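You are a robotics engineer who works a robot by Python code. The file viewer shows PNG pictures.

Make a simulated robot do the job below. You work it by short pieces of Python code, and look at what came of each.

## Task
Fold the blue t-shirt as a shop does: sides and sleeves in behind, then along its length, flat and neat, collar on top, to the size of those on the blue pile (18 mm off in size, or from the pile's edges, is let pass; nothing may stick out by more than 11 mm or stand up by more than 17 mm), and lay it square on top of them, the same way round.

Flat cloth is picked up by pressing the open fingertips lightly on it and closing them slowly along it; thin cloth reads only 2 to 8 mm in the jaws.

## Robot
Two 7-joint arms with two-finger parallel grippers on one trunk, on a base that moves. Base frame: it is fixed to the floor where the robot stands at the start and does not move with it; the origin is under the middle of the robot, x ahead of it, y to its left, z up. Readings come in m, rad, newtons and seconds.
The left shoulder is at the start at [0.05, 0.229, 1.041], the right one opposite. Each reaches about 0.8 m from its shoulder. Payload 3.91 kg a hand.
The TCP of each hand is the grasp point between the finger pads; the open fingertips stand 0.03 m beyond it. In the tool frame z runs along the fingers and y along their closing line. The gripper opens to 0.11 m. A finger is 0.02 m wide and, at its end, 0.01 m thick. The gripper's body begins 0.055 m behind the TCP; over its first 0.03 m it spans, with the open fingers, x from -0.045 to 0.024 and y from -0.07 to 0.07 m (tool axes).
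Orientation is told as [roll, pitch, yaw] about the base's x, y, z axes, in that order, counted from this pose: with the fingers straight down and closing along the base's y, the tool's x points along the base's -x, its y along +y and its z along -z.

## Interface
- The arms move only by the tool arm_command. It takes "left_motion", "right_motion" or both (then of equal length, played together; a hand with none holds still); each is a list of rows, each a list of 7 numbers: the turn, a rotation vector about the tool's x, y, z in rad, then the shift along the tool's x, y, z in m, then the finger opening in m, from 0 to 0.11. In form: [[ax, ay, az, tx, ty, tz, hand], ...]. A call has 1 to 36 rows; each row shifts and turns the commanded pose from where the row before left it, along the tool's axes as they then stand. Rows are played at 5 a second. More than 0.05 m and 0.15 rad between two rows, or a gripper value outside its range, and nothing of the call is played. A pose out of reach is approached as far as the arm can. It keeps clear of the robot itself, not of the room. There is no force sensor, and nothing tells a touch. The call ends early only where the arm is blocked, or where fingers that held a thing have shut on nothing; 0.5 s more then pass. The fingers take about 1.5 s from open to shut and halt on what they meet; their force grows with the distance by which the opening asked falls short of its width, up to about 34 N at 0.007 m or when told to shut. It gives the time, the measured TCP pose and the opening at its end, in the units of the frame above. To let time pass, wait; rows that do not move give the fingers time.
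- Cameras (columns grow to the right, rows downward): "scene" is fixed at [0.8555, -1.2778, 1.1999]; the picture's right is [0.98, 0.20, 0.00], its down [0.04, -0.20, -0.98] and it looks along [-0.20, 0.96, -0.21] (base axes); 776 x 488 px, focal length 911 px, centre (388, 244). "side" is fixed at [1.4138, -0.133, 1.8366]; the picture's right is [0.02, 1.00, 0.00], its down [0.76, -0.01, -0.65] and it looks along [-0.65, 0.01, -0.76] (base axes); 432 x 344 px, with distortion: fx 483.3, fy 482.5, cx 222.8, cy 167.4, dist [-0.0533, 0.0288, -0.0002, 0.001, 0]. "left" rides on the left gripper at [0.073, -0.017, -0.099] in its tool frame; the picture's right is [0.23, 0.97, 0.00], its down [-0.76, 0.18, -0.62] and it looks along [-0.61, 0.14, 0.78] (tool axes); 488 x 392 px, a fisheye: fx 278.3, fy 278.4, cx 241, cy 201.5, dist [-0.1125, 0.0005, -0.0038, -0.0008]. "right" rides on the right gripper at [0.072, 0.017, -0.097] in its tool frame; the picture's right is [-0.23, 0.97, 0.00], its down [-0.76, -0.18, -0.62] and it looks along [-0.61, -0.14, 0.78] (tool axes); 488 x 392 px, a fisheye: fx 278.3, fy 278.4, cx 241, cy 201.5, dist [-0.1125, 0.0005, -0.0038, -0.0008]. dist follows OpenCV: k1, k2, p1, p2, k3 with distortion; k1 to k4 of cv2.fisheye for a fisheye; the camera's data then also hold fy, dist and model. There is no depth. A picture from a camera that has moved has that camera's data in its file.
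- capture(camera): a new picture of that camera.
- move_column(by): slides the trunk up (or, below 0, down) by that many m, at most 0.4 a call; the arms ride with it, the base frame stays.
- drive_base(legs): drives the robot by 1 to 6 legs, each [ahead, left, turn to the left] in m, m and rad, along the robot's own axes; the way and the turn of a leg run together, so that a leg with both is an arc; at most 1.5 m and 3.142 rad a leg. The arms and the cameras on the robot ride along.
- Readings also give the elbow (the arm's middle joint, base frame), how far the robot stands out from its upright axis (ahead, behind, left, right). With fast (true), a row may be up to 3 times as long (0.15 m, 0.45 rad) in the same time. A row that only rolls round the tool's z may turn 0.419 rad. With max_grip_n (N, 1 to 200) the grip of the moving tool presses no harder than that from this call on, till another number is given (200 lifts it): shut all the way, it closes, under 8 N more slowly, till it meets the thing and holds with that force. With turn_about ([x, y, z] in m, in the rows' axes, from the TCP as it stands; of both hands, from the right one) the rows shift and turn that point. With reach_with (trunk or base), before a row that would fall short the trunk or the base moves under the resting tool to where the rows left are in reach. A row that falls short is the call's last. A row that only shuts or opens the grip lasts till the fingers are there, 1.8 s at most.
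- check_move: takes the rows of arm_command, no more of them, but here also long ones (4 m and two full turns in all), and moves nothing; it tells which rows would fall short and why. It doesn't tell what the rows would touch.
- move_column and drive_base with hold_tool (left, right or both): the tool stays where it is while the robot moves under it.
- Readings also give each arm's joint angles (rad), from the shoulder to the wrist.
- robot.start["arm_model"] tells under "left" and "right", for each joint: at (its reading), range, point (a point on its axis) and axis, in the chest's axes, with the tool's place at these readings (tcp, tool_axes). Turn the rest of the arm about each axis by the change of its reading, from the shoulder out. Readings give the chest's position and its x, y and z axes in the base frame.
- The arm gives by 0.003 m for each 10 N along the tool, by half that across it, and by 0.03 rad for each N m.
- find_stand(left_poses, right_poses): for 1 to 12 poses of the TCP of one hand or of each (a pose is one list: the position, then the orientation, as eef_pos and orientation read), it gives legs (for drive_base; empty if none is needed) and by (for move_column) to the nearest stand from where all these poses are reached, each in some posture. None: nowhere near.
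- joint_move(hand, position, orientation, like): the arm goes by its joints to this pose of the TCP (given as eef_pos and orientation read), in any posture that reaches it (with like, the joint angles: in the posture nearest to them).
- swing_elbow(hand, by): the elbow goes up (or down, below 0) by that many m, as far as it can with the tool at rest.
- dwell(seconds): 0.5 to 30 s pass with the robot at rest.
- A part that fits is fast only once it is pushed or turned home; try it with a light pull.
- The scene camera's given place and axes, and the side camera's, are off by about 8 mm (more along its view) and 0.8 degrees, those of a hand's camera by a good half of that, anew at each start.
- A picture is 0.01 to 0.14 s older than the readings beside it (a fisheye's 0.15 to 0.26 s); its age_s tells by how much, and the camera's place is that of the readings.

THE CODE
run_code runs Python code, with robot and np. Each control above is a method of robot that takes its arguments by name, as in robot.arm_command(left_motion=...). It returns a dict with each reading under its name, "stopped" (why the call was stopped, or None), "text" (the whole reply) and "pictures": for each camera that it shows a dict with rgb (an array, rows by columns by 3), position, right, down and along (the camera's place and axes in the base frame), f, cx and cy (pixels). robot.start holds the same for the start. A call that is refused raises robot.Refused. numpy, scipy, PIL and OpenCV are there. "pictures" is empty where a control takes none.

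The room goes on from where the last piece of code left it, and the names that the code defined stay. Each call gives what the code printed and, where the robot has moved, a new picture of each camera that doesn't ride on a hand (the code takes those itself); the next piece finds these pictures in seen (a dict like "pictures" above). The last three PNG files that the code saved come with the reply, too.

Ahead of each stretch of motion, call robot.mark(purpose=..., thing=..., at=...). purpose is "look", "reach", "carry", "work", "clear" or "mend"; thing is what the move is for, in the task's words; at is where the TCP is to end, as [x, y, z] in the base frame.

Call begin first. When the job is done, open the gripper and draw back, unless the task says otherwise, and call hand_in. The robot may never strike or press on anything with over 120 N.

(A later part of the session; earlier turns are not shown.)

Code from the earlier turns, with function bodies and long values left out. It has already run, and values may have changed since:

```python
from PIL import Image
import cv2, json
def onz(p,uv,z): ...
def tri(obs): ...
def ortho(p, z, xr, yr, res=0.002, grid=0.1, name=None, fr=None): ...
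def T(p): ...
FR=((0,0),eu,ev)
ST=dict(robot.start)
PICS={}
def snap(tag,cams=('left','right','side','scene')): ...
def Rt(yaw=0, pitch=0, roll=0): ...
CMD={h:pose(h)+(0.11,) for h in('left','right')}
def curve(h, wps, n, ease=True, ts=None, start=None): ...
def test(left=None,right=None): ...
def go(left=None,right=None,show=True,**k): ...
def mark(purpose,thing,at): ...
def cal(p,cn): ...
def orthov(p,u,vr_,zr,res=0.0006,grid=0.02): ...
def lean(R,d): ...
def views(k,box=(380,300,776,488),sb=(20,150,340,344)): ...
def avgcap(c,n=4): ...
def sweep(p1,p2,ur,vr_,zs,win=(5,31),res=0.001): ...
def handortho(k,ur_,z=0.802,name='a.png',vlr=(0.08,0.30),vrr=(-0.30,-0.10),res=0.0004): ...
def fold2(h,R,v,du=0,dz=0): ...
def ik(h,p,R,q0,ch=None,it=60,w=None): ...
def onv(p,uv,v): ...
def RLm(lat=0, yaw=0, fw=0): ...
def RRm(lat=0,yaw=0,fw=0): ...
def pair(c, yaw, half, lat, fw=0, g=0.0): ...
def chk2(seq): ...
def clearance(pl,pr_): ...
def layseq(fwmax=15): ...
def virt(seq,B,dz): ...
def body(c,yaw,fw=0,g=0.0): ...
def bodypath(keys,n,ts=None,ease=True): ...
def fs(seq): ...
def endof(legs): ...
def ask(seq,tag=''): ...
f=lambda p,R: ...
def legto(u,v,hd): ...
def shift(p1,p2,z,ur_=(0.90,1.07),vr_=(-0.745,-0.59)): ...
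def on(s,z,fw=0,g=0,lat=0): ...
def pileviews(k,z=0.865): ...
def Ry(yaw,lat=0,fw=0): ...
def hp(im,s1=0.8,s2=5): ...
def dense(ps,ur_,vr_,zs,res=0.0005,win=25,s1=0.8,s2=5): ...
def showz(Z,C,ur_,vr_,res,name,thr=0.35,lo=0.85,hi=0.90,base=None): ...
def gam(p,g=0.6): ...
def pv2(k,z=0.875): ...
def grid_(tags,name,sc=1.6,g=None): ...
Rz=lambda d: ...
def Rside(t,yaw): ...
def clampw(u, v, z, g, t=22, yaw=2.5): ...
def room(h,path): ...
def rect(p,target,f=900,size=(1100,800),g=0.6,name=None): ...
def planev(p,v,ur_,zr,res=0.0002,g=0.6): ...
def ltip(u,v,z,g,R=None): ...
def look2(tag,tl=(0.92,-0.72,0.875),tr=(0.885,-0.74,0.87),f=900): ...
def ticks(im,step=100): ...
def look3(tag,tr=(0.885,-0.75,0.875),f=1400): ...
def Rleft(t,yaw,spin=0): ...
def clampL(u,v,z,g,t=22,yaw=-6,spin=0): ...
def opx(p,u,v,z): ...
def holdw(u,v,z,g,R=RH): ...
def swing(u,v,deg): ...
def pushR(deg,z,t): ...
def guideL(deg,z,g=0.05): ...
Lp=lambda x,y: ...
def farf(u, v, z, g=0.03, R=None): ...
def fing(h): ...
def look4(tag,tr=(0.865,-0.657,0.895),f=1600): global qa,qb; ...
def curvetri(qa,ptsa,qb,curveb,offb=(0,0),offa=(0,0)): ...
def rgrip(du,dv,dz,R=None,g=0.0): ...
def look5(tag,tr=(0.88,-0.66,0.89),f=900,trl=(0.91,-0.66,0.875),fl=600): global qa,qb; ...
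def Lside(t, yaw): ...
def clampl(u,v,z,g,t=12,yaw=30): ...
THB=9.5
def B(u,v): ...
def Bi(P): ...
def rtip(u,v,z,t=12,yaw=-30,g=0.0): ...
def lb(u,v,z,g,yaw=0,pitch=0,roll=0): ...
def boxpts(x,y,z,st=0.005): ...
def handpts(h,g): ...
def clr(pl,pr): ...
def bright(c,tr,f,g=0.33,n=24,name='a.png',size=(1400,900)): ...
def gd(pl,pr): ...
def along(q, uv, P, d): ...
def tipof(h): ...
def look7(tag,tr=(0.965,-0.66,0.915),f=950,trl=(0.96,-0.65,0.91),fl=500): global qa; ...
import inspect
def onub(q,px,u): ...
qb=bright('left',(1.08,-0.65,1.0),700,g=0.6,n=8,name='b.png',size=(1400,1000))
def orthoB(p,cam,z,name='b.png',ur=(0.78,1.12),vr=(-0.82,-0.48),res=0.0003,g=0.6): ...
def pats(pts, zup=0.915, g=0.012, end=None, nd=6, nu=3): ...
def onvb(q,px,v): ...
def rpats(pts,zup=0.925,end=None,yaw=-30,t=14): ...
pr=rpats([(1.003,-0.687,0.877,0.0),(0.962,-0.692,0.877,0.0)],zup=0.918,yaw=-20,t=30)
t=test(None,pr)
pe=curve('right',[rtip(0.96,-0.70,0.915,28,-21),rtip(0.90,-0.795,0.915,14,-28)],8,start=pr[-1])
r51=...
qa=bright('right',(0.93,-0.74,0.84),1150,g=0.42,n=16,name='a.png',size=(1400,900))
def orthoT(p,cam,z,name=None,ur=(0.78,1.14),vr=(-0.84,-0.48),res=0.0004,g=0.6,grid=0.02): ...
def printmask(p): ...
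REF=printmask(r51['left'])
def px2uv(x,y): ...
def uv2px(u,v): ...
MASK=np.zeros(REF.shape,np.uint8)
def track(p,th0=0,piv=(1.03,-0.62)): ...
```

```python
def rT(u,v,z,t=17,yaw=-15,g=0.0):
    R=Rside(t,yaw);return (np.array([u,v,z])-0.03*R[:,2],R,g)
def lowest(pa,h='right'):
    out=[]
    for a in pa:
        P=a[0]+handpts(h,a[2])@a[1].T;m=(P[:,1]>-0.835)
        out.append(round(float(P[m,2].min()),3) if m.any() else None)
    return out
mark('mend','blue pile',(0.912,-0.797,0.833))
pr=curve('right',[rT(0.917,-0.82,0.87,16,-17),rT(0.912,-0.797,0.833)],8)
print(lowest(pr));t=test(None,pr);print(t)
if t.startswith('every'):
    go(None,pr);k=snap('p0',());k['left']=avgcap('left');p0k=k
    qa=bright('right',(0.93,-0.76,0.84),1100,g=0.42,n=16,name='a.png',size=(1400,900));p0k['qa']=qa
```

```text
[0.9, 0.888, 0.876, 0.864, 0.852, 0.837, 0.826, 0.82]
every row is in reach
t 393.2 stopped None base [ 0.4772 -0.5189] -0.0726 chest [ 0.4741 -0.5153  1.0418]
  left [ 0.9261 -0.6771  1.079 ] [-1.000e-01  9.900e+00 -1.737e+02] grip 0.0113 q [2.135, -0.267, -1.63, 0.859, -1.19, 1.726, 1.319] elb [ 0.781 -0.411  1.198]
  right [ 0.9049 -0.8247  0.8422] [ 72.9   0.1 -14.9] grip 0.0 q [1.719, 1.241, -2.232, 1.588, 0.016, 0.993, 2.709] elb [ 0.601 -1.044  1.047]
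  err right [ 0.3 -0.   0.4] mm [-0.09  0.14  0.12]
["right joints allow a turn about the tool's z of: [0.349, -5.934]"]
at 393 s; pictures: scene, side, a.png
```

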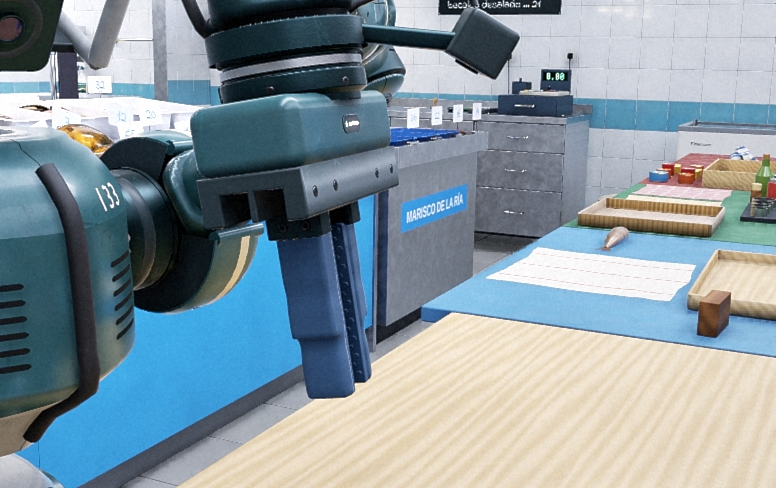

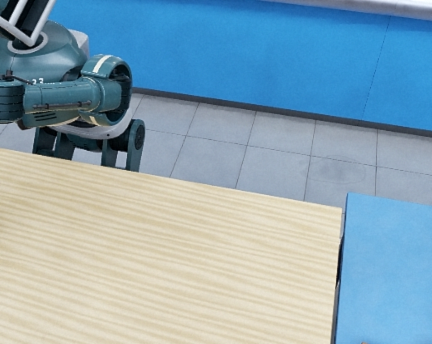

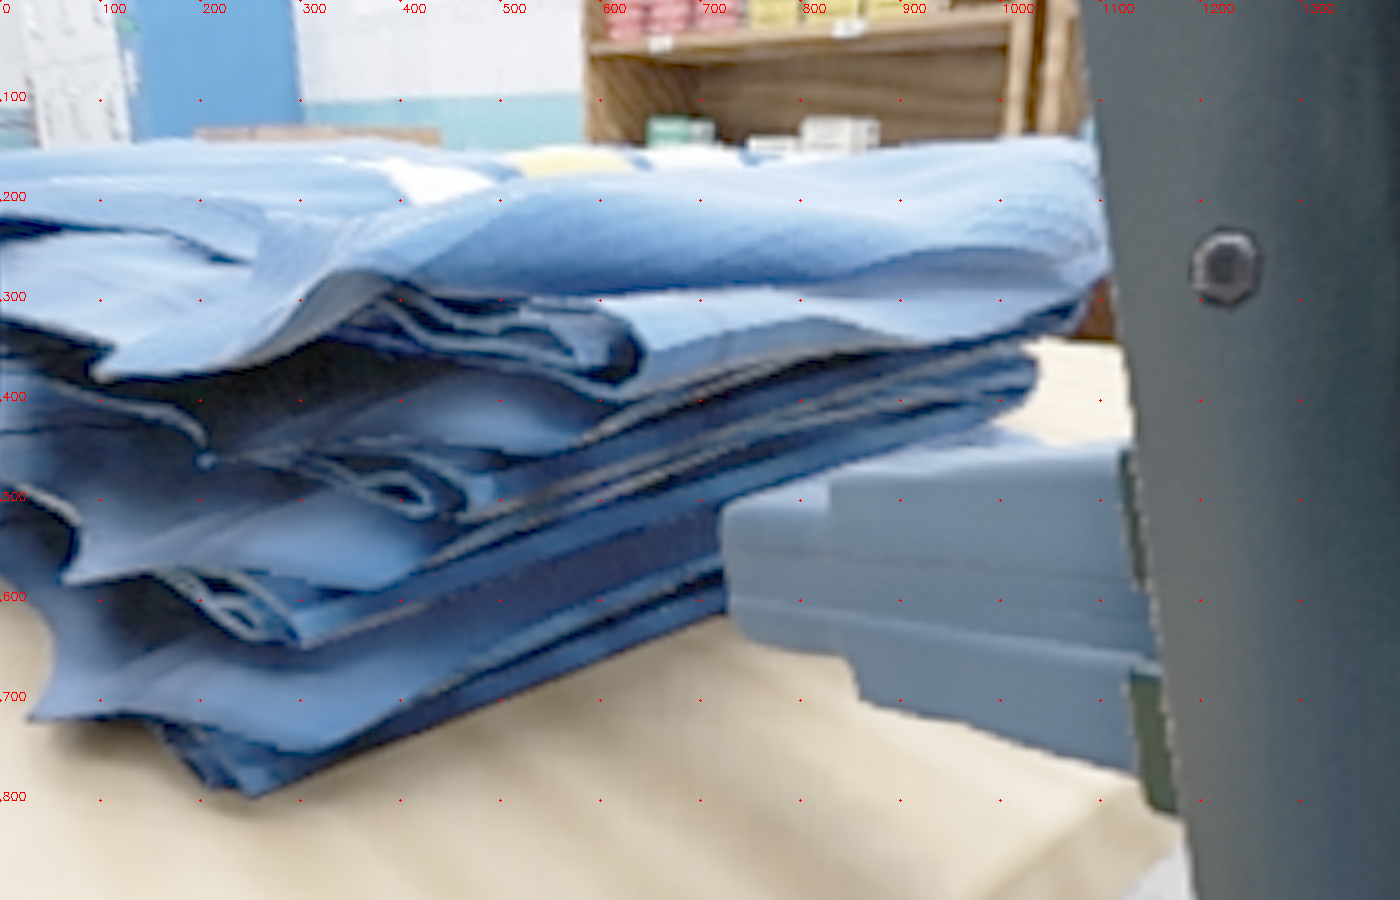

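```python
print(T(qa['position']))
qprev=rect(cal(r51['right'],'right'),(0.93,-0.74,0.84),f=1150,size=(1400,900),g=0.5)
for nm,a,b in (('bot neck',(30,718),(212,660)),('mid neck',(62,583),(235,568)),('bot corner',(250,797),(372,757)),('mid corner',(300,645),(398,657)),('top corner',(470,520),(520,603)),('hem corner',(615,398),(650,535)),('my neck',(95,378),(240,448))):
    X,e=tri([(qa,a),(qprev,b)]);print(nm,T(X).round(4),Bi(T(X)),e)
for px in ((50,148),(200,140),(400,143),(600,148),(800,155),(900,147),(1000,139),(1060,138)):
    print(px,onvb(qa,px,-0.57),onvb(qa,px,-0.70),onvb(qa,px,-0.74))
```

```text
[ 0.80499998 -0.89446576  0.89331236]
bot neck [ 0.8322 -0.7116  0.8058] [ 0.808  -0.6734  0.8058] [array([-3.8, -0.4]), array([2.7, 0.3])]
mid neck [ 0.8405 -0.7104  0.8255] [ 0.8164 -0.6735  0.8255] [array([1.1, 0.2]), array([-0.8, -0.1])]
bot corner [ 0.8525 -0.7469  0.7996] [ 0.8222 -0.7116  0.7996] [array([1.2, 0.2]), array([-0.9, -0.2])]
mid corner [ 0.8614 -0.7474  0.8214] [ 0.8309 -0.7135  0.8214] [array([-3.6, -0.9]), array([2.7, 0.8])]
top corner [ 0.8787 -0.7679  0.842 ] [ 0.8446 -0.7366  0.842 ] [array([-3.7, -1.2]), array([2.9, 1.1])]
hem corner [ 0.896  -0.7804  0.8582] [ 0.8596 -0.7518  0.8582] [array([4.1, 1.4]), array([-3.4, -1.4])]
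my neck [ 0.846  -0.7241  0.8596] [ 0.8196 -0.688   0.8596] [array([-1. , -0.2]), array([0.8, 0.1])]
(50, 148) [ 0.868  -0.57    0.8895] [ 0.8136 -0.7     0.8913] [ 0.7968 -0.74    0.8918]
(200, 140) [ 0.9044 -0.57    0.8911] [ 0.833  -0.7     0.8921] [ 0.811  -0.74    0.8924]
(400, 143) [ 0.9668 -0.57    0.8898] [ 0.8663 -0.7     0.8914] [ 0.8354 -0.74    0.8919]
(600, 148) [ 1.0546 -0.57    0.8873] [ 0.9133 -0.7     0.8901] [ 0.8698 -0.74    0.891 ]
(800, 155) [ 1.188  -0.57    0.8827] [ 0.9846 -0.7     0.8876] [ 0.922  -0.74    0.8891]
(900, 147) [ 1.2843 -0.57    0.8852] [ 1.0361 -0.7     0.889 ] [ 0.9597 -0.74    0.8901]
(1000, 139) [ 1.4126 -0.57    0.8883] [ 1.1047 -0.7     0.8906] [ 1.0099 -0.74    0.8913]
(1060, 138) [ 1.5134 -0.57    0.8884] [ 1.1585 -0.7     0.8907] [ 1.0494 -0.74    0.8914]
at 393 s; pictures: none, as the robot has not moved
```

```python
print(type(PICS),len(PICS))
for k,v in PICS.items():
    s=[]
    for c in ('left','right'):
        if isinstance(v,dict) and c in v and isinstance(v[c],dict):
            P=T(v[c]['position']);s.append(f"{c[0]}({P[0]:.2f},{P[1]:.2f},{P[2]:.2f})")
    print(k,' '.join(s),end=' | ')
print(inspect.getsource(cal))
```

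```text
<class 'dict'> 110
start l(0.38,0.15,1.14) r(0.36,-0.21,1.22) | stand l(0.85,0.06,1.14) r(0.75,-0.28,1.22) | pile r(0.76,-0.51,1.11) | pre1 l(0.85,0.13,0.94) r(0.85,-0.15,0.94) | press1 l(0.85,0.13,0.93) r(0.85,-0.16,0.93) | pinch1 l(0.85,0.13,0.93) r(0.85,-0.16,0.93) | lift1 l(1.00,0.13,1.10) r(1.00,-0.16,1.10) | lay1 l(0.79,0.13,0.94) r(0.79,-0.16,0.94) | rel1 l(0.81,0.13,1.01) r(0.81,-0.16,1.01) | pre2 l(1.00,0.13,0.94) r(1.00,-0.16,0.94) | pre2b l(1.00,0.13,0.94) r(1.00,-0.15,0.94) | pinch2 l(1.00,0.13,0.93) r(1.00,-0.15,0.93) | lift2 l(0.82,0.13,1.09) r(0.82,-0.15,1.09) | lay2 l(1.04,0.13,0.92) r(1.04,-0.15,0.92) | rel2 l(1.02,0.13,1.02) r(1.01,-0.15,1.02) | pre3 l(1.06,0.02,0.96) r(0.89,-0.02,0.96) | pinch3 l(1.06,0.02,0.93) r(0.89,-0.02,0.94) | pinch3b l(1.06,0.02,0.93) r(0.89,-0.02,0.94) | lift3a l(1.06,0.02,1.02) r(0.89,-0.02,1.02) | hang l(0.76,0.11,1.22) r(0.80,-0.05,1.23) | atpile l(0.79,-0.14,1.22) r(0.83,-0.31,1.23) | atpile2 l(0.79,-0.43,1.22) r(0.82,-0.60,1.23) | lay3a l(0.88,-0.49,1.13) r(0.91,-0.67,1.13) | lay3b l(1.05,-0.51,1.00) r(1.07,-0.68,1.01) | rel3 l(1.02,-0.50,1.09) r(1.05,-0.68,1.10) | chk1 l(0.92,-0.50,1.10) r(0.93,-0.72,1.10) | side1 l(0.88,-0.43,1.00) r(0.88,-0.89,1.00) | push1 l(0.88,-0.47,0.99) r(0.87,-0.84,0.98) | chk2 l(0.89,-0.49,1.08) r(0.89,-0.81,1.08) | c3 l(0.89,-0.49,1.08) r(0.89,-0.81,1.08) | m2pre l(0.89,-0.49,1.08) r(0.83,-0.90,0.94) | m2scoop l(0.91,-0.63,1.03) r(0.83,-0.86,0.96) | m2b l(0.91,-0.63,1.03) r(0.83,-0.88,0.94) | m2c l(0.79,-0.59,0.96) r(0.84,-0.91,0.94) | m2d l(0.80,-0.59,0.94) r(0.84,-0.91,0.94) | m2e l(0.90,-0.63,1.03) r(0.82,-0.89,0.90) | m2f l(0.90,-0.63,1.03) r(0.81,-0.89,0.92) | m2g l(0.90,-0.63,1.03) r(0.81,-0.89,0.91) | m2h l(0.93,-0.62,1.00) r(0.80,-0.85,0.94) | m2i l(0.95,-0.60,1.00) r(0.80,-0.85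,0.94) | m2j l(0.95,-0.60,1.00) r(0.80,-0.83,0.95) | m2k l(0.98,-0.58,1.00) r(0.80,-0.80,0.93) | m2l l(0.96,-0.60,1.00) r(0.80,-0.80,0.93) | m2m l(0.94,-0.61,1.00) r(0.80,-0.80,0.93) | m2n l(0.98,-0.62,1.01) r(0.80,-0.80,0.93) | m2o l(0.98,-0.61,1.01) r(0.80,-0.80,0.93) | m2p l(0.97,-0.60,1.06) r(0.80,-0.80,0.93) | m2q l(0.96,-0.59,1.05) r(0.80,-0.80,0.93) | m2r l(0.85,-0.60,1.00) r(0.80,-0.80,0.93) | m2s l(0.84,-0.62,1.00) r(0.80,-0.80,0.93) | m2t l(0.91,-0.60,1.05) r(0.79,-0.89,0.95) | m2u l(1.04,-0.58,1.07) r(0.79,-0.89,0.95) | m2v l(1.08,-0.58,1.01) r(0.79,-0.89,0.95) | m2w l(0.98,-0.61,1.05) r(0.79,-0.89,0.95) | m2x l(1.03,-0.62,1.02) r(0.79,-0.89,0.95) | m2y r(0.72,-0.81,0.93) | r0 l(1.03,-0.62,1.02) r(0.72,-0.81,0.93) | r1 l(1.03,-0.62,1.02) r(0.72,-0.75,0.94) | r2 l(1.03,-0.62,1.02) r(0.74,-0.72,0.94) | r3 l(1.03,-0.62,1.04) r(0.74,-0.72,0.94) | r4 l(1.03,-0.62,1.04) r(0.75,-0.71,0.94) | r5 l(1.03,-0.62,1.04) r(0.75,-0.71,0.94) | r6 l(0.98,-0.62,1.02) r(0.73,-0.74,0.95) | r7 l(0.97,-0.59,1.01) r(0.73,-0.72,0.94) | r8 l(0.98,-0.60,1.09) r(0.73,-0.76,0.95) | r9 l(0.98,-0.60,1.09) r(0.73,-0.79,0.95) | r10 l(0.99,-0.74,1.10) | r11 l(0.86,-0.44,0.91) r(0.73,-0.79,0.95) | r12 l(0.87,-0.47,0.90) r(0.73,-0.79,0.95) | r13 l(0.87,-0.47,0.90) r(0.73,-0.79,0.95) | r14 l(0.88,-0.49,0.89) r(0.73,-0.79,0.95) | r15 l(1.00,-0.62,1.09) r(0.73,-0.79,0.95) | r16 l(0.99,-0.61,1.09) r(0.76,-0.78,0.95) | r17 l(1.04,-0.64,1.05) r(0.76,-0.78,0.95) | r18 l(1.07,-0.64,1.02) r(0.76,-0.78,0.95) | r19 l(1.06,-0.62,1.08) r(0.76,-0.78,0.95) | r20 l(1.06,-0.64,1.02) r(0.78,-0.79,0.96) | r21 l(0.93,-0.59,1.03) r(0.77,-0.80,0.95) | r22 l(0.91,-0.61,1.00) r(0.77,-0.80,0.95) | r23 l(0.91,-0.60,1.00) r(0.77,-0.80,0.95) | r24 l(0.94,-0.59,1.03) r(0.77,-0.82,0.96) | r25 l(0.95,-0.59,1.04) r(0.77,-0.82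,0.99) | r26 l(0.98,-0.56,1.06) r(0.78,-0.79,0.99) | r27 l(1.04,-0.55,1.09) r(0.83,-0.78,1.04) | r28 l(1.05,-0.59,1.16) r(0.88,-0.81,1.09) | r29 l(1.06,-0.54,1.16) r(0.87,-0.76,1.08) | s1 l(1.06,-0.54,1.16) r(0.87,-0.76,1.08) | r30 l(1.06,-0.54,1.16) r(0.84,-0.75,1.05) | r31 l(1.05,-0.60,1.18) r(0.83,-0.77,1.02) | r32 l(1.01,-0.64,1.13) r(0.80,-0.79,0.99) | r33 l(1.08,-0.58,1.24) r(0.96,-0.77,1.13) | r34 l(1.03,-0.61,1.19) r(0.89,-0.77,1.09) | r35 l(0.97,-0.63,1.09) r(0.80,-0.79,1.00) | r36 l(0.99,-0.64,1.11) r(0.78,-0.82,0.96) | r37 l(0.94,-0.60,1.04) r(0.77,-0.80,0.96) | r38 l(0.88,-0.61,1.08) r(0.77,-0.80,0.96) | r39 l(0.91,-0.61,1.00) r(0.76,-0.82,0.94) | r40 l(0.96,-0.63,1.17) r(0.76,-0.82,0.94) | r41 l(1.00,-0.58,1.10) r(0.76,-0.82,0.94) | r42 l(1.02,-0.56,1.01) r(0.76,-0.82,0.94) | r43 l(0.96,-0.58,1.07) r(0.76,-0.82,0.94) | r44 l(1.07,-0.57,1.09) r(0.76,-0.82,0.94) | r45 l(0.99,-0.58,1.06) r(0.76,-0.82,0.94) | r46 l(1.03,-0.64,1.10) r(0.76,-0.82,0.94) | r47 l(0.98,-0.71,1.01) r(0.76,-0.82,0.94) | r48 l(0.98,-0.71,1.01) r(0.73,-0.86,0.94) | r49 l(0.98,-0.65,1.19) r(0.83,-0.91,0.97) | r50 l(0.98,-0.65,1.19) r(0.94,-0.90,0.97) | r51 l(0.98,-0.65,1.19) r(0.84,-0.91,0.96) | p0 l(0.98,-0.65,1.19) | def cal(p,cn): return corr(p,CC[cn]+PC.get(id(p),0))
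at 393 s; pictures: none, as the robot has not moved
```

```python
_=orthoT(PICS['pile']['right'],'right',0.853,name='a.png',ur=(0.78,1.12),vr=(-0.82,-0.48),res=0.0003,g=0.7)
_=orthoT(PICS['atpile2']['right'],'right',0.853,name='b.png',ur=(0.78,1.12),vr=(-0.82,-0.48),res=0.0003,g=0.7)
_=orthoT(PICS['atpile2']['left'],'left',0.853,name='c.png',ur=(0.78,1.12),vr=(-0.82,-0.48),res=0.0003,g=0.7)
```

```text
at 393 s; pictures: a.png, b.png, c.png
```

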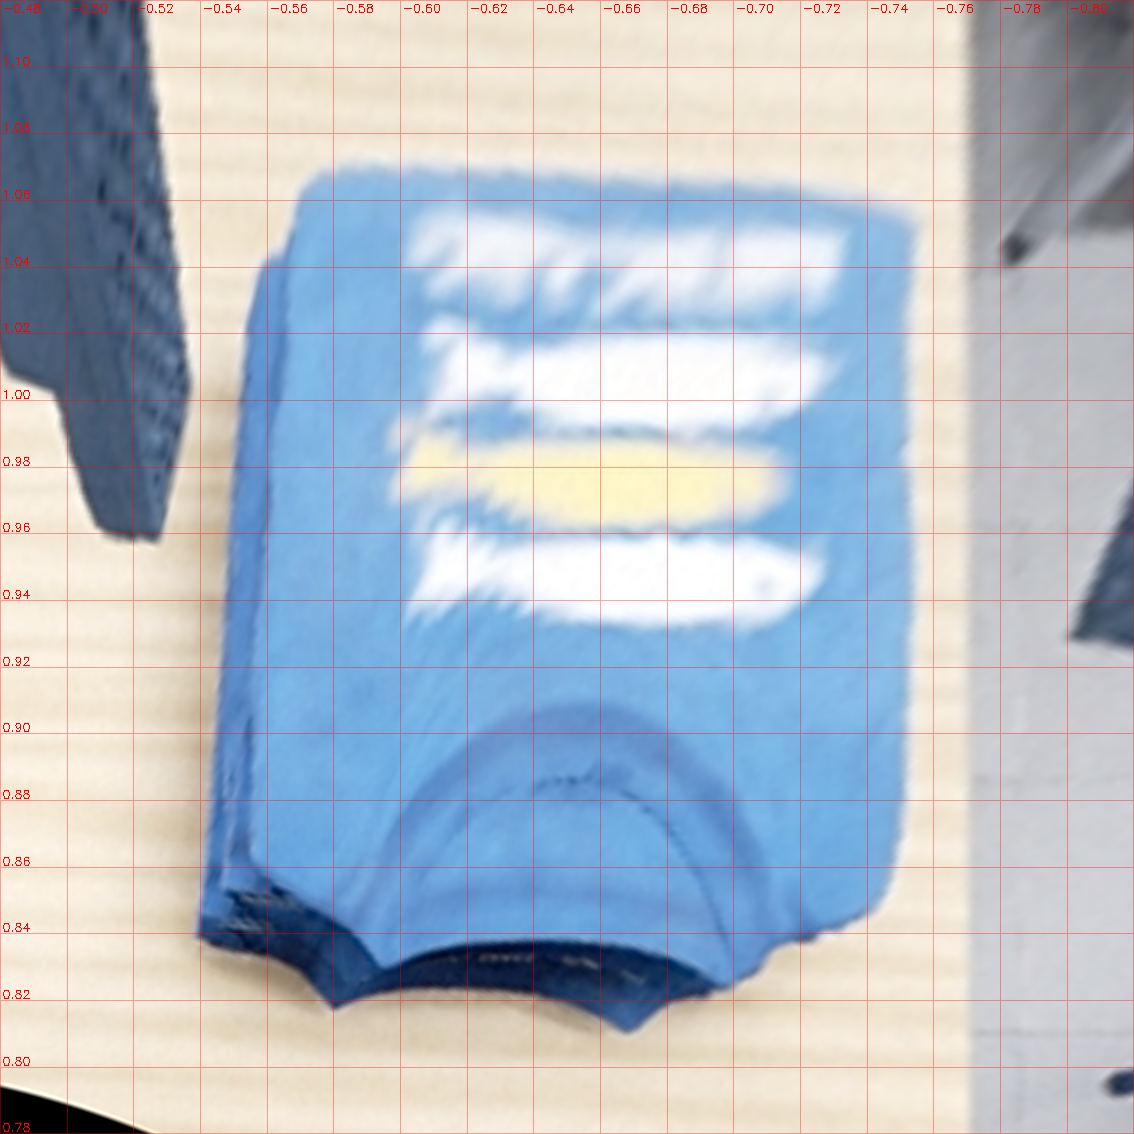

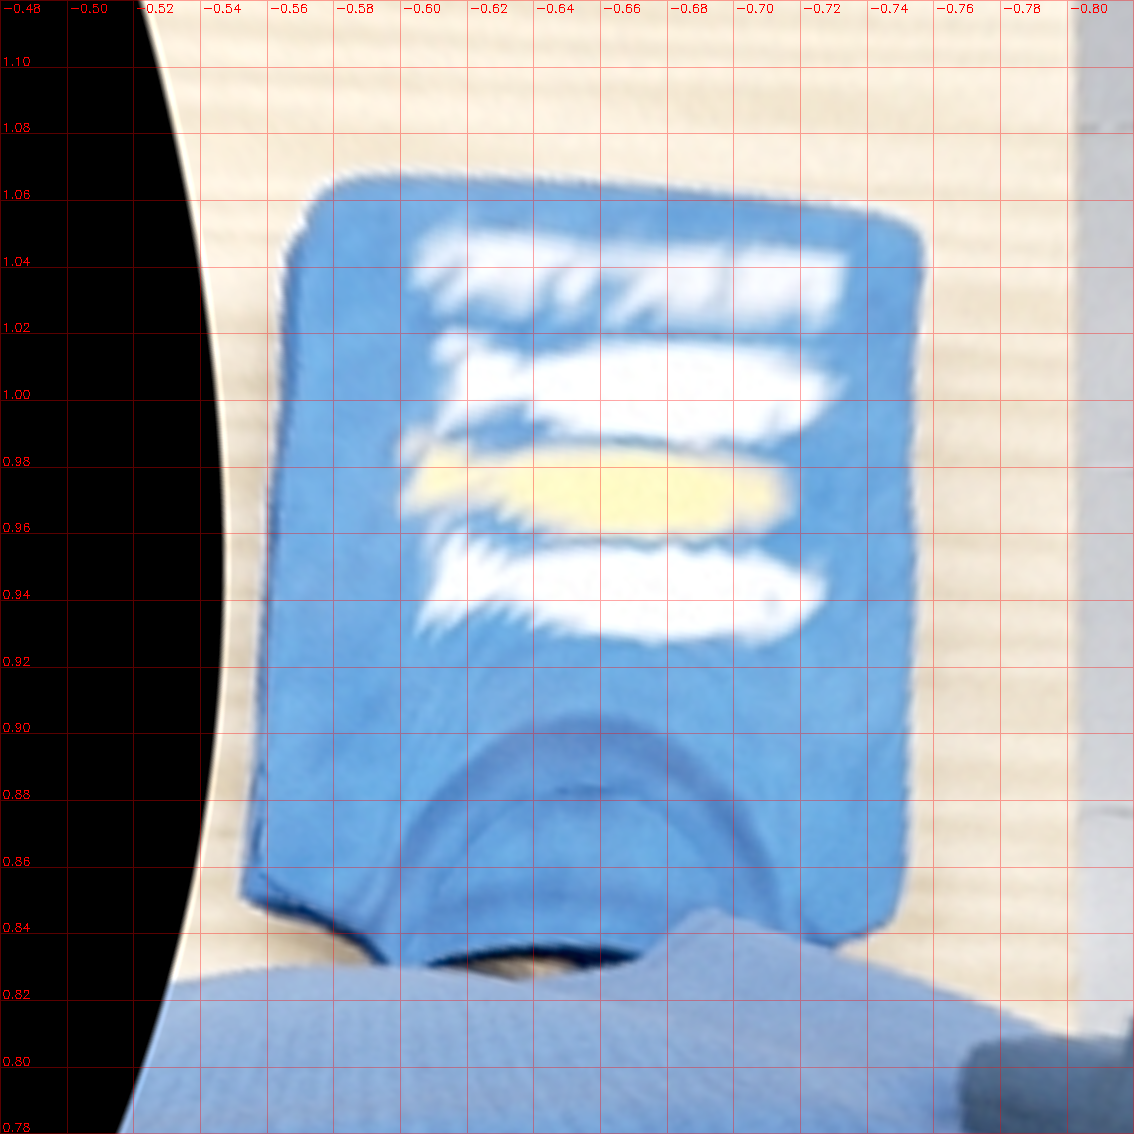

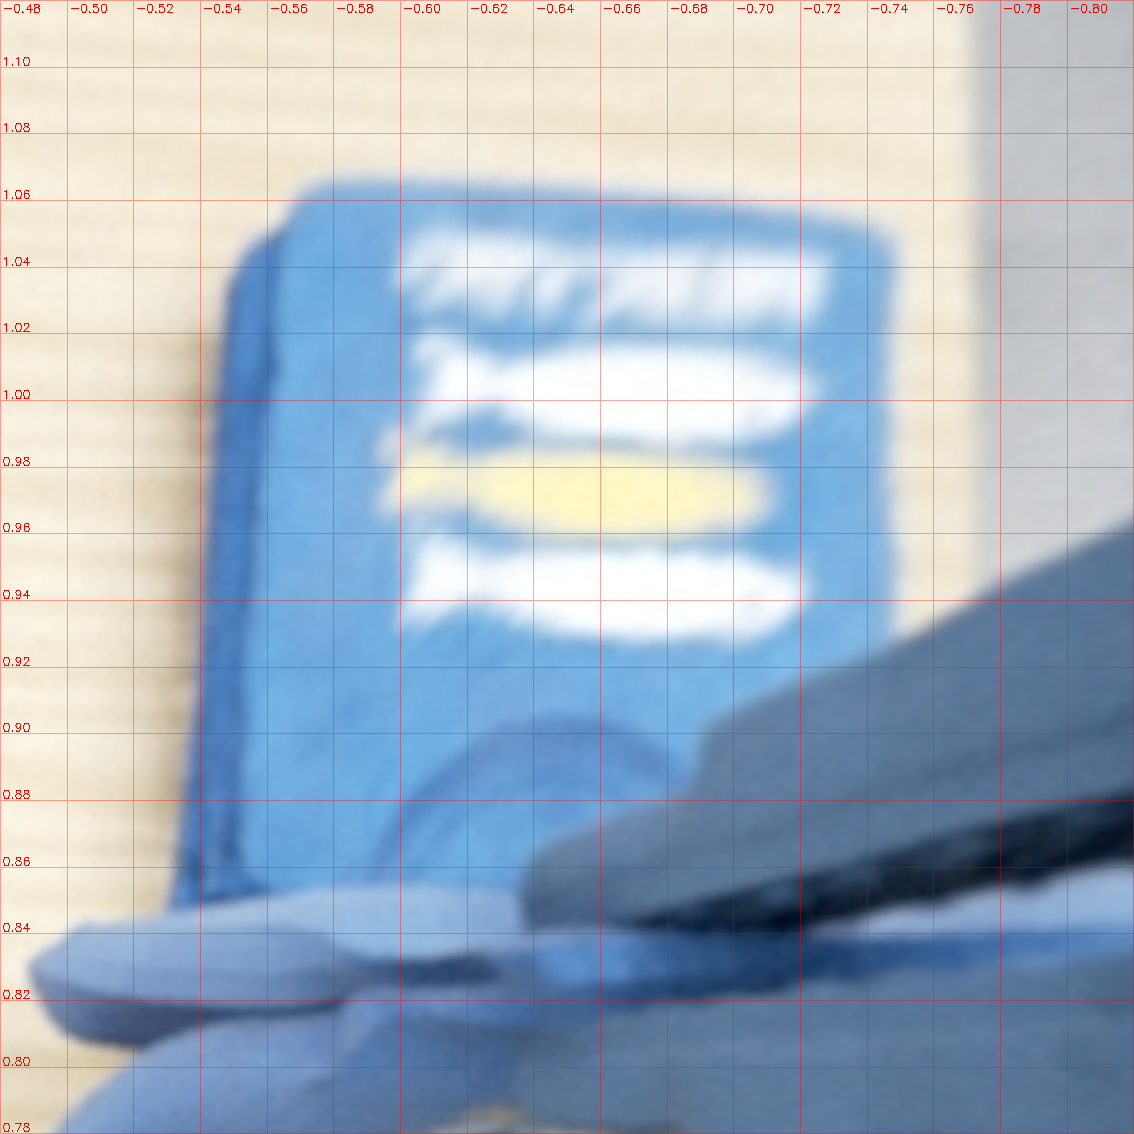

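```python
mark('mend','blue pile',(0.904,-0.768,0.833))
pr=curve('right',[rT(0.910,-0.783,0.833),rT(0.904,-0.768,0.833)],7)
print(lowest(pr));t=test(None,pr);print(t)
def lookp(tag,tr=(0.93,-0.75,0.84),f=1100):
    global qa
    k=snap(tag,());k['left']=avgcap('left');k['right']=avgcap('right')
    qa=bright('right',tr,f,g=0.42,n=12,name='a.png',size=(1400,900));k['qa']=qa
    k['x']=track(k['left']);_=orthoT(k['left'],'left',0.87,name='c.png')
    return k
if t.startswith('every'):
    go(None,pr);p1=lookp('p1')
```

```text
[0.82, 0.82, 0.82, 0.82, 0.82, 0.82, 0.82]
every row is in reach
t 395.1 stopped None base [ 0.4772 -0.5189] -0.0726 chest [ 0.474  -0.5153  1.0417]
  left [ 0.9259 -0.6772  1.079 ] [-1.000e-01  9.900e+00 -1.737e+02] grip 0.0113 q [2.135, -0.267, -1.63, 0.857, -1.19, 1.726, 1.318] elb [ 0.781 -0.411  1.198]
  right [ 0.897  -0.7961  0.8425] [ 72.8   0.1 -14.9] grip 0.0 q [1.719, 1.246, -2.225, 1.691, 0.007, 0.894, 2.717] elb [ 0.599 -1.044  1.047]
  err right [ 0.5 -0.4  0.7] mm [-0.2   0.17  0.12]
["right joints allow a turn about the tool's z of: [0.349, -6.109]"]
corr 0.988 turn -4.47 -> remaining 5.03
   near-left off original [ 12.1 -17.5]
   near-right off original [ 29.6 -16.7]
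   far-right off original [29.6  3.5]
   far-left off original [12.   3.6]
   centre off original [20.8 -6.7]
at 395 s; pictures: scene, side, a.png, c.png
```

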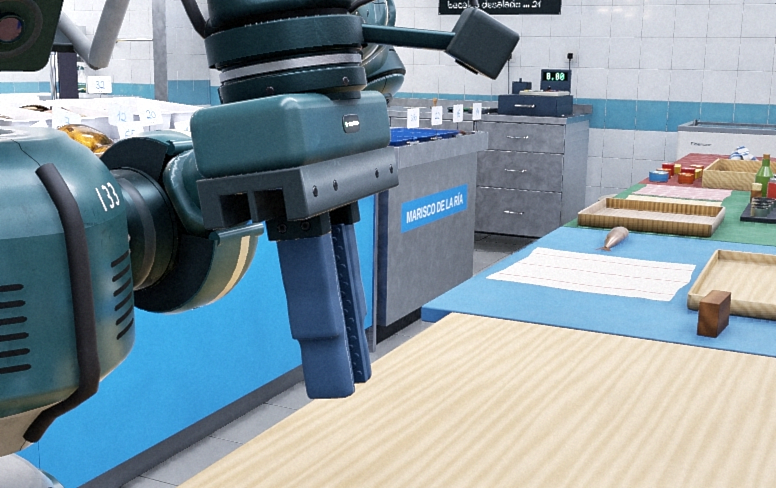

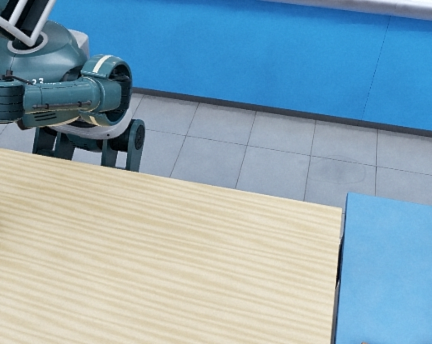

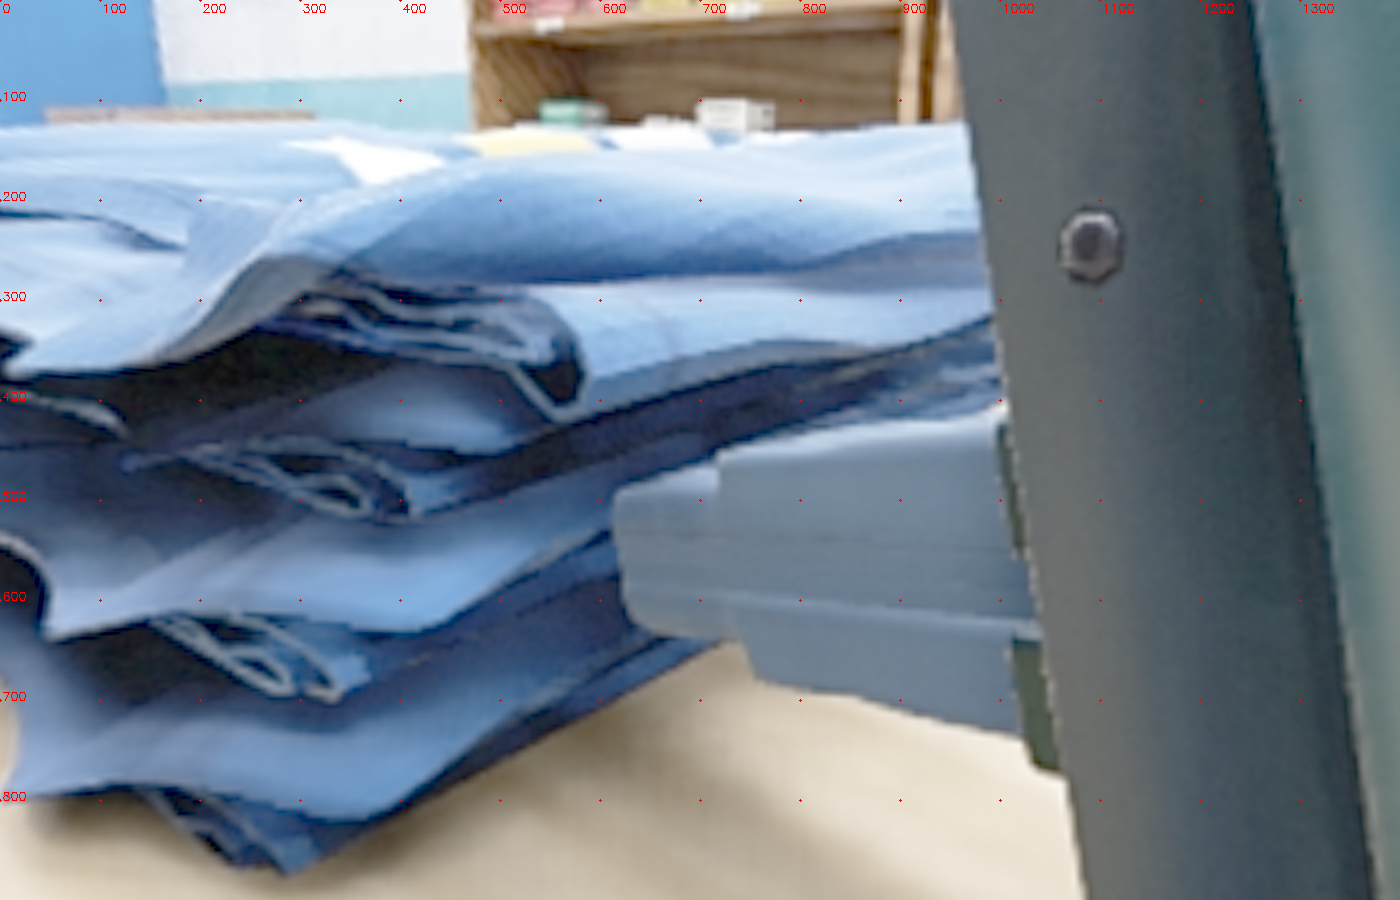

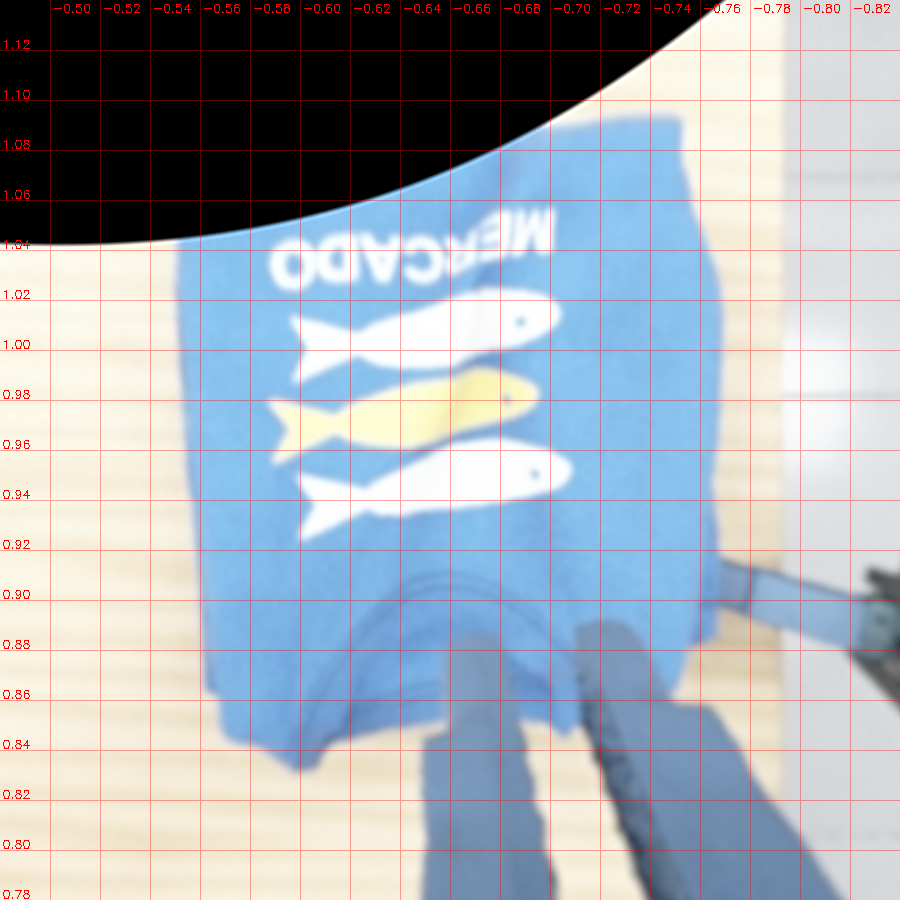

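```python
mark('mend','blue pile',(0.897,-0.754,0.815))
pr=curve('right',[rT(0.901,-0.778,0.828,21),rT(0.897,-0.775,0.815,28)],5)
pr+=curve('right',[rT(0.897,-0.754,0.815,28)],7,start=pr[-1])
print(lowest(pr));t=test(None,pr);print(t)
if t.startswith('every') and min(lowest(pr))>0.801:
    go(None,pr);p2=lookp('p2',tr=(0.91,-0.73,0.835),f=950)
```

```text
[0.819, 0.817, 0.814, 0.81, 0.806, 0.806, 0.806, 0.806, 0.806, 0.806, 0.806, 0.806]
every row is in reach
t 398.0 stopped None base [ 0.4772 -0.5189] -0.0726 chest [ 0.4739 -0.5153  1.0418]
  left [ 0.9259 -0.6772  1.079 ] [  -0.2    9.9 -173.7] grip 0.0113 q [2.135, -0.267, -1.63, 0.859, -1.19, 1.726, 1.319] elb [ 0.781 -0.411  1.198]
  right [ 0.8906 -0.7794  0.83  ] [ 62.1   0.3 -14.9] grip 0.0 q [1.84, 1.229, -2.307, 1.798, -0.223, 0.744, 2.934] elb [ 0.602 -1.043  1.06 ]
  err right [0.4 0.1 0.9] mm [0.18 0.25 0.12]
["right joints allow a turn about the tool's z of: [0.175, -6.283]"]
corr 0.928 turn -7.56 -> remaining 1.94
   near-left off original [21.  -1.1]
   near-right off original [27.8 -1. ]
   far-right off original [28.   6.9]
   far-left off original [21.2  7.1]
   centre off original [24.5  3. ]
at 398 s; pictures: scene, side, a.png, c.png
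```

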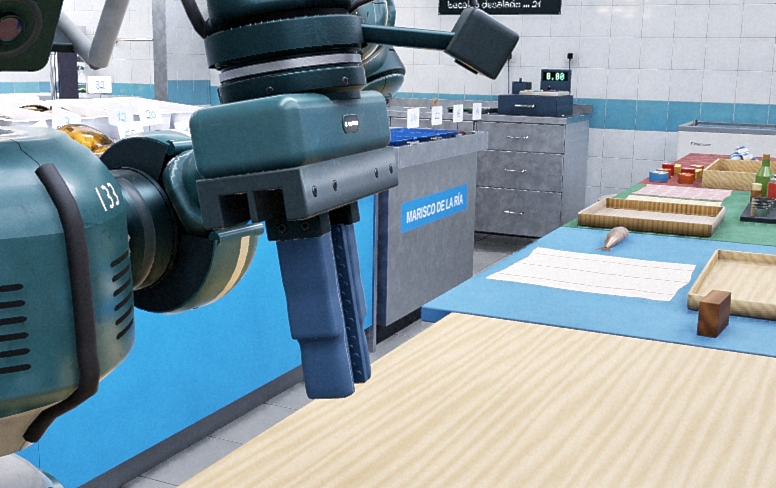

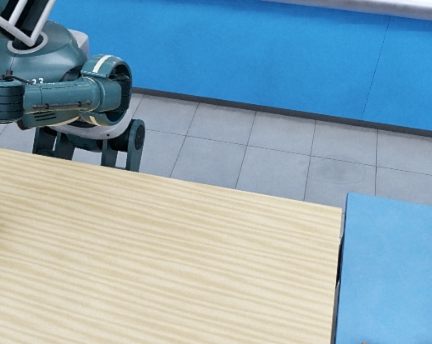

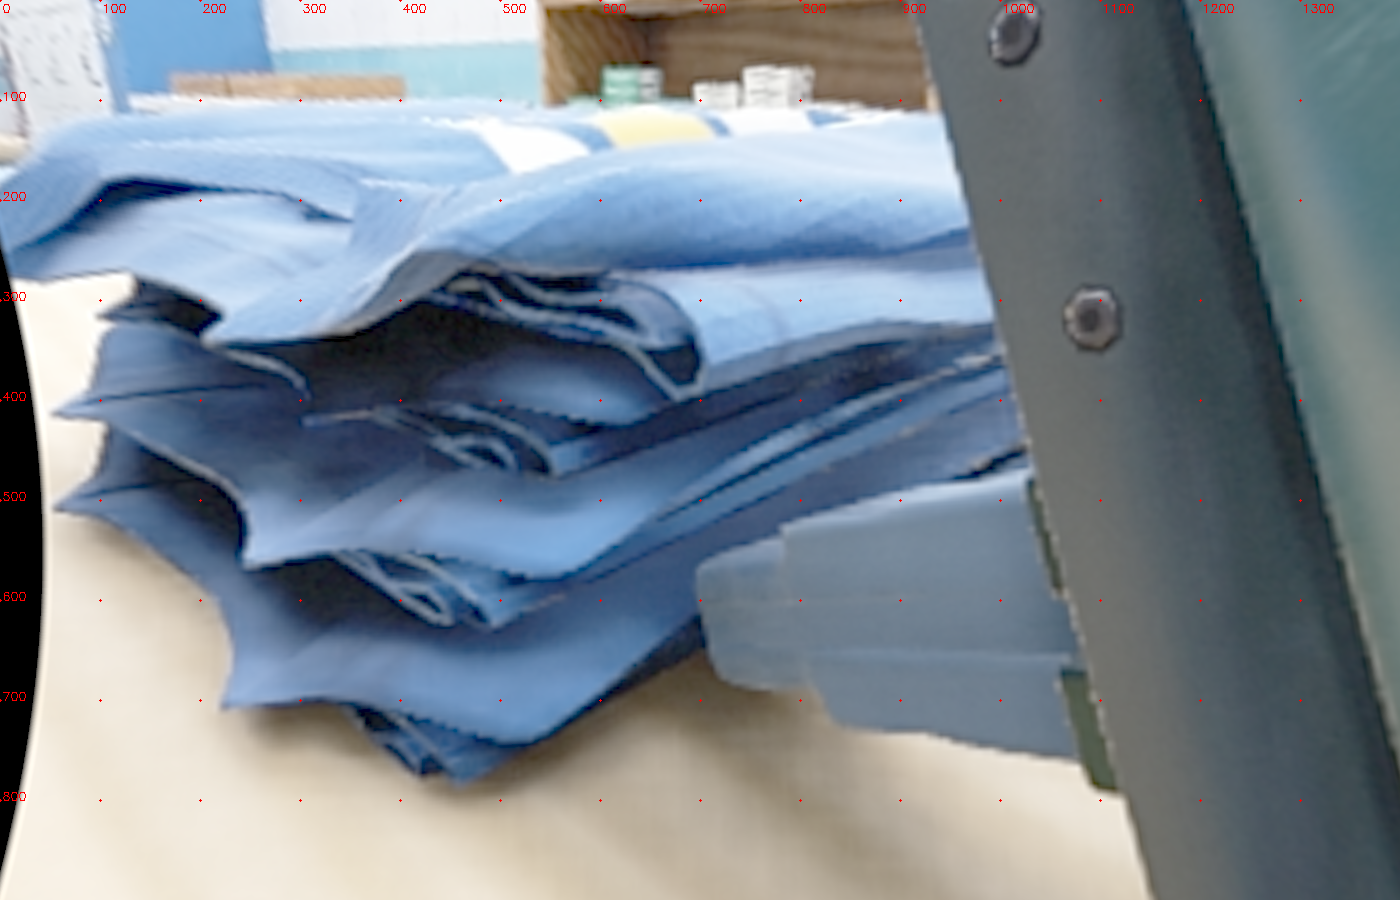

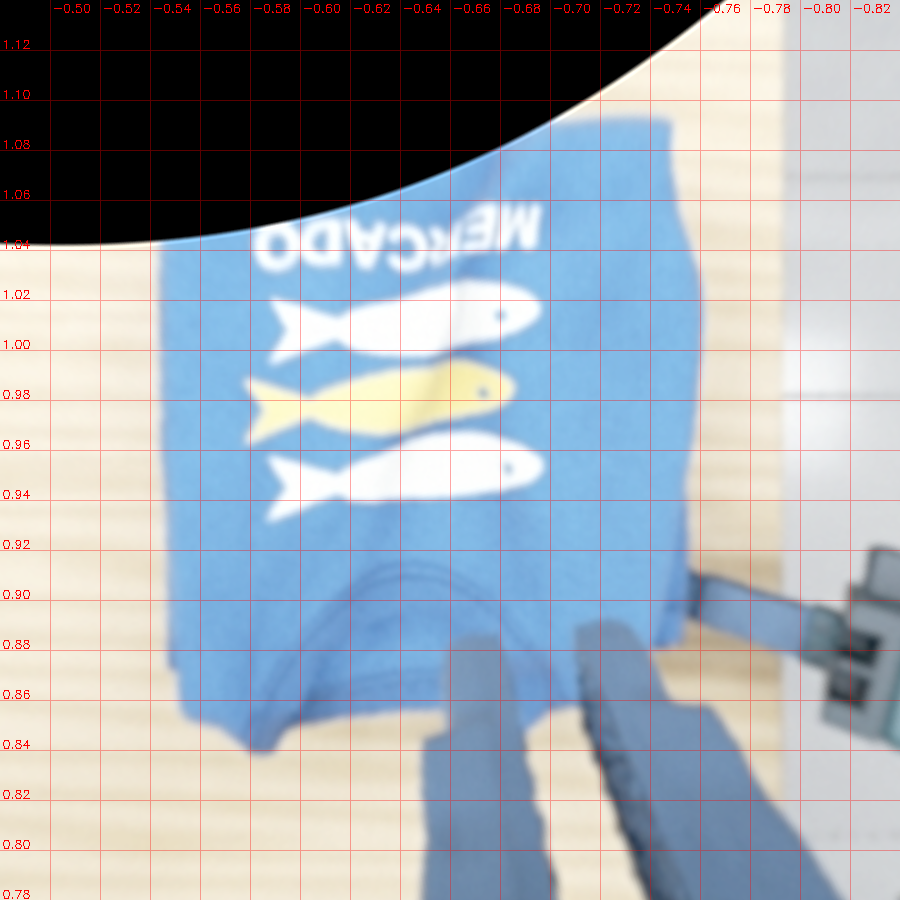

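```python
for t_,yaw in ((30,0),(50,0),(65,0),(75,0),(75,8)):
    pr=curve('right',[rT(0.90,-0.80,0.83,28,-15),rT(0.98,-0.81,0.89,(28+t_)/2,-8),rT(1.10,-0.76,0.92,t_,yaw),rT(1.118,-0.67,0.915,t_,yaw),rT(1.118,-0.67,0.838,t_,yaw)],24)
    print('R',t_,yaw,min(clr([CMD['left']]*len(pr),pr)),test(None,pr)[:260])
def lT(u,v,z,g=0.0,yaw=0,pitch=0,roll=0):
    R=Rz(yaw)@Rt(-180,pitch,roll);return (np.array([u,v,z])-0.03*R[:,2],R,g)
for pit,rol in ((0,0),(0,-15),(0,-30),(0,-45),(8,-20)):
    pl=curve('left',[lT(1.05,-0.65,0.97,0.012,0,pit,rol*0.7),lT(1.118,-0.66,0.91,0.012,0,pit,rol),lT(1.118,-0.66,0.84,0.012,0,pit,rol)],16)
    print('L',pit,rol,test(pl,None)[:260])
```

```text
R 30 0 0.107 right hand would fall short: row 14, 15 (row 14: the arm is stretched; short by 0.014 m and 0.017 rad; no clear posture reaches the last pose from here; it does with the base 0.1 m ahead and 0.0 to the left; it does with the tool turned by [-0.07, -0.262, -0.4
R 50 0 0.083 right hand would fall short: row 15, 17, 18 (row 15: joint 4, 7 at its end (1 is at the shoulder); short by 0.009 m and 0.017 rad; no clear posture reaches the last pose from here; it does with the base 0.1 m ahead and 0.0 to the left; it does with the tool tu
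R 65 0 0.074 right hand would fall short: row 7, 8, 12, 15, 16, 17, 18 (row 7: joint 3, 7 at its end (1 is at the shoulder); short by 0.009 m and 0.035 rad; another posture of the arm reaches the last pose; with reach_with the robot looks for a place from which the rows ar
R 75 0 0.067 right hand would fall short: row 7, 8, 9, 10, 12, 14, 15, 16, 17, 18 (row 7: joint 3, 7 at its end (1 is at the shoulder); short by 0.021 m and 0.087 rad; another posture of the arm reaches the last pose; with reach_with the robot looks for a place from which 
R 75 8 0.073 right hand would fall short: row 6, 7, 8, 9, 18, 19 (row 6: joint 3, 7 at its end (1 is at the shoulder); short by 0.006 m and 0.035 rad; no clear posture reaches the last pose from here; it does with the base 0.1 m ahead and 0.0 to the left; it does with the 
L 0 0 left hand would fall short: row 6, 7, 8, 9, 10, 11 (row 6: joint 2 at its end (1 is at the shoulder); short by 0.01 m and 0.017 rad; no clear posture reaches the last pose from here; it does with the base 0.2 m ahead and 0.0 to the left; with reach_with the ro
L 0 -15 left hand would fall short: row 8, 9, 10, 11 (row 8: joint 2 at its end (1 is at the shoulder); short by 0.013 m and 0.017 rad; no clear posture reaches the last pose from here; it does with the base 0.1 m ahead and 0.0 to the left; with reach_with the robot l
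L 0 -30 left hand would fall short: row 10, 11 (row 10: the arm is stretched; short by 0.024 m and 0.035 rad; no clear posture reaches the last pose from here; it does with the base 0.1 m ahead and 0.0 to the left; it does with the tool turned by [-0.105, -0.436, 0.26
L 0 -45 left hand would fall short: row 12 (row 12: joint 4 at its end (1 is at the shoulder); short by 0.013 m and 0.035 rad; no clear posture reaches the last pose from here; it does with the base 0.1 m ahead and 0.0 to the left; it does with the tool turned by [-0.
L 8 -20 left hand would fall short: row 10, 11 (row 10: joint 2 at its end (1 is at the shoulder); short by 0.006 m and 0.0 rad; no clear posture reaches the last pose from here; it does with the base 0.1 m ahead and 0.0 to the left; it does with the tool turned by [-
at 398 s; pictures: scene, side
```

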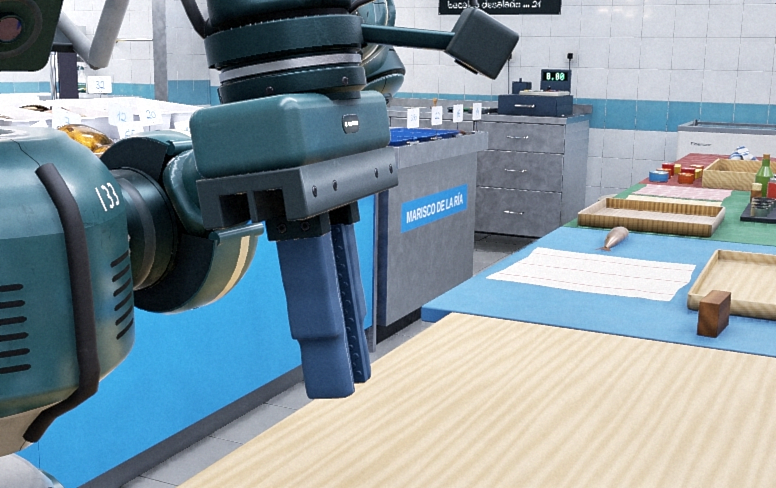

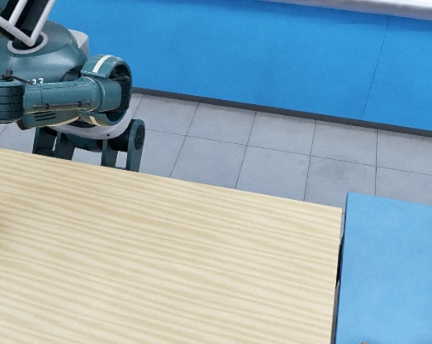

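```python
print({k:(np.round(v,3).tolist() if not isinstance(v,(str,dict,type(None))) else v) for k,v in ST.items() if k not in('pictures','text') and 'joint' not in k})
print(ST.get('text','')[:1500])
sc=seen['scene'];sd=seen['side']
try:
    sc=cal(sc,'scene');sd=cal(sd,'side')
except Exception as e: print(e)
print('near edge',T(onz(sc,(180,488),0.795)),T(onz(sc,(452,314),0.795)),T(onz(sd,(5,150),0.795)),T(onz(sd,(340,207),0.795)))
Image.fromarray(cv2.resize(PICS['start']['scene']['rgb'],None,fx=1.6,fy=1.6,interpolation=cv2.INTER_CUBIC)).save('a.png')
Image.fromarray(cv2.resize(seen['side']['rgb'][:200,:220],None,fx=5,fy=5,interpolation=cv2.INTER_CUBIC)).save('b.png')
```

```text
{'stopped': None, 'clock': 398.0, 'left_eef_pos': [0.741, -0.876, 1.079], 'left_orientation': [-0.003, 0.173, 3.014], 'left_grip_width': 0.011, 'left_elbow': [0.663, -0.583, 1.198], 'right_eef_pos': [0.682, -0.967, 0.83], 'right_orientation': [1.084, 0.005, -0.497], 'right_grip_width': 0.0, 'right_elbow': [0.34, -1.155, 1.06], 'trunk travel left (down, up)': [-0.261, 0.242], 'robot x, y, heading': [0.342, -0.617, -0.31], 'stands out': [0.54, 0.3, 0.3, 0.58], 'chest position': [0.339, -0.612, 1.042], 'chest axes': [[0.952, -0.308, 0.0], [0.308, 0.952, 0.0], [-0.0, -0.0, 1.0]]}
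clock: 398.0
left_eef_pos: [0.7407, -0.8759, 1.079]
left_orientation: [-0.003, 0.173, 3.014]
left_grip_width: 0.0113
left_joint angles: [2.135, -0.267, -1.63, 0.859, -1.19, 1.726, 1.319]
left_elbow: [0.6629, -0.5829, 1.1981]
right_eef_pos: [0.6823, -0.967, 0.83]
right_orientation: [1.084, 0.005, -0.497]
right_grip_width: 0.0
right_joint angles: [1.84, 1.229, -2.307, 1.798, -0.223, 0.744, 2.934]
right_elbow: [0.34, -1.1551, 1.06]
right joints allow a turn about the tool's z of: [0.175, -6.283]
trunk travel left (down, up): [-0.261, 0.242]
robot x, y, heading: [0.3418, -0.6166, -0.31]
stands out: [0.54, 0.3, 0.3, 0.58]
chest position: [0.3394, -0.6123, 1.0418]
chest axes: [[0.9515, -0.3075, 0.0001], [0.3075, 0.9515, 0.0001], [-0.0001, -0.0001, 1.0]]
near edge [[ 0.59740966 -0.38273272  0.795     ]] [[0.59981382 0.31960598 0.795     ]] [[ 0.59701277 -0.65799684  0.795     ]] [[0.59406218 0.3319017  0.795     ]]
at 398 s; pictures: a.png, b.png
```

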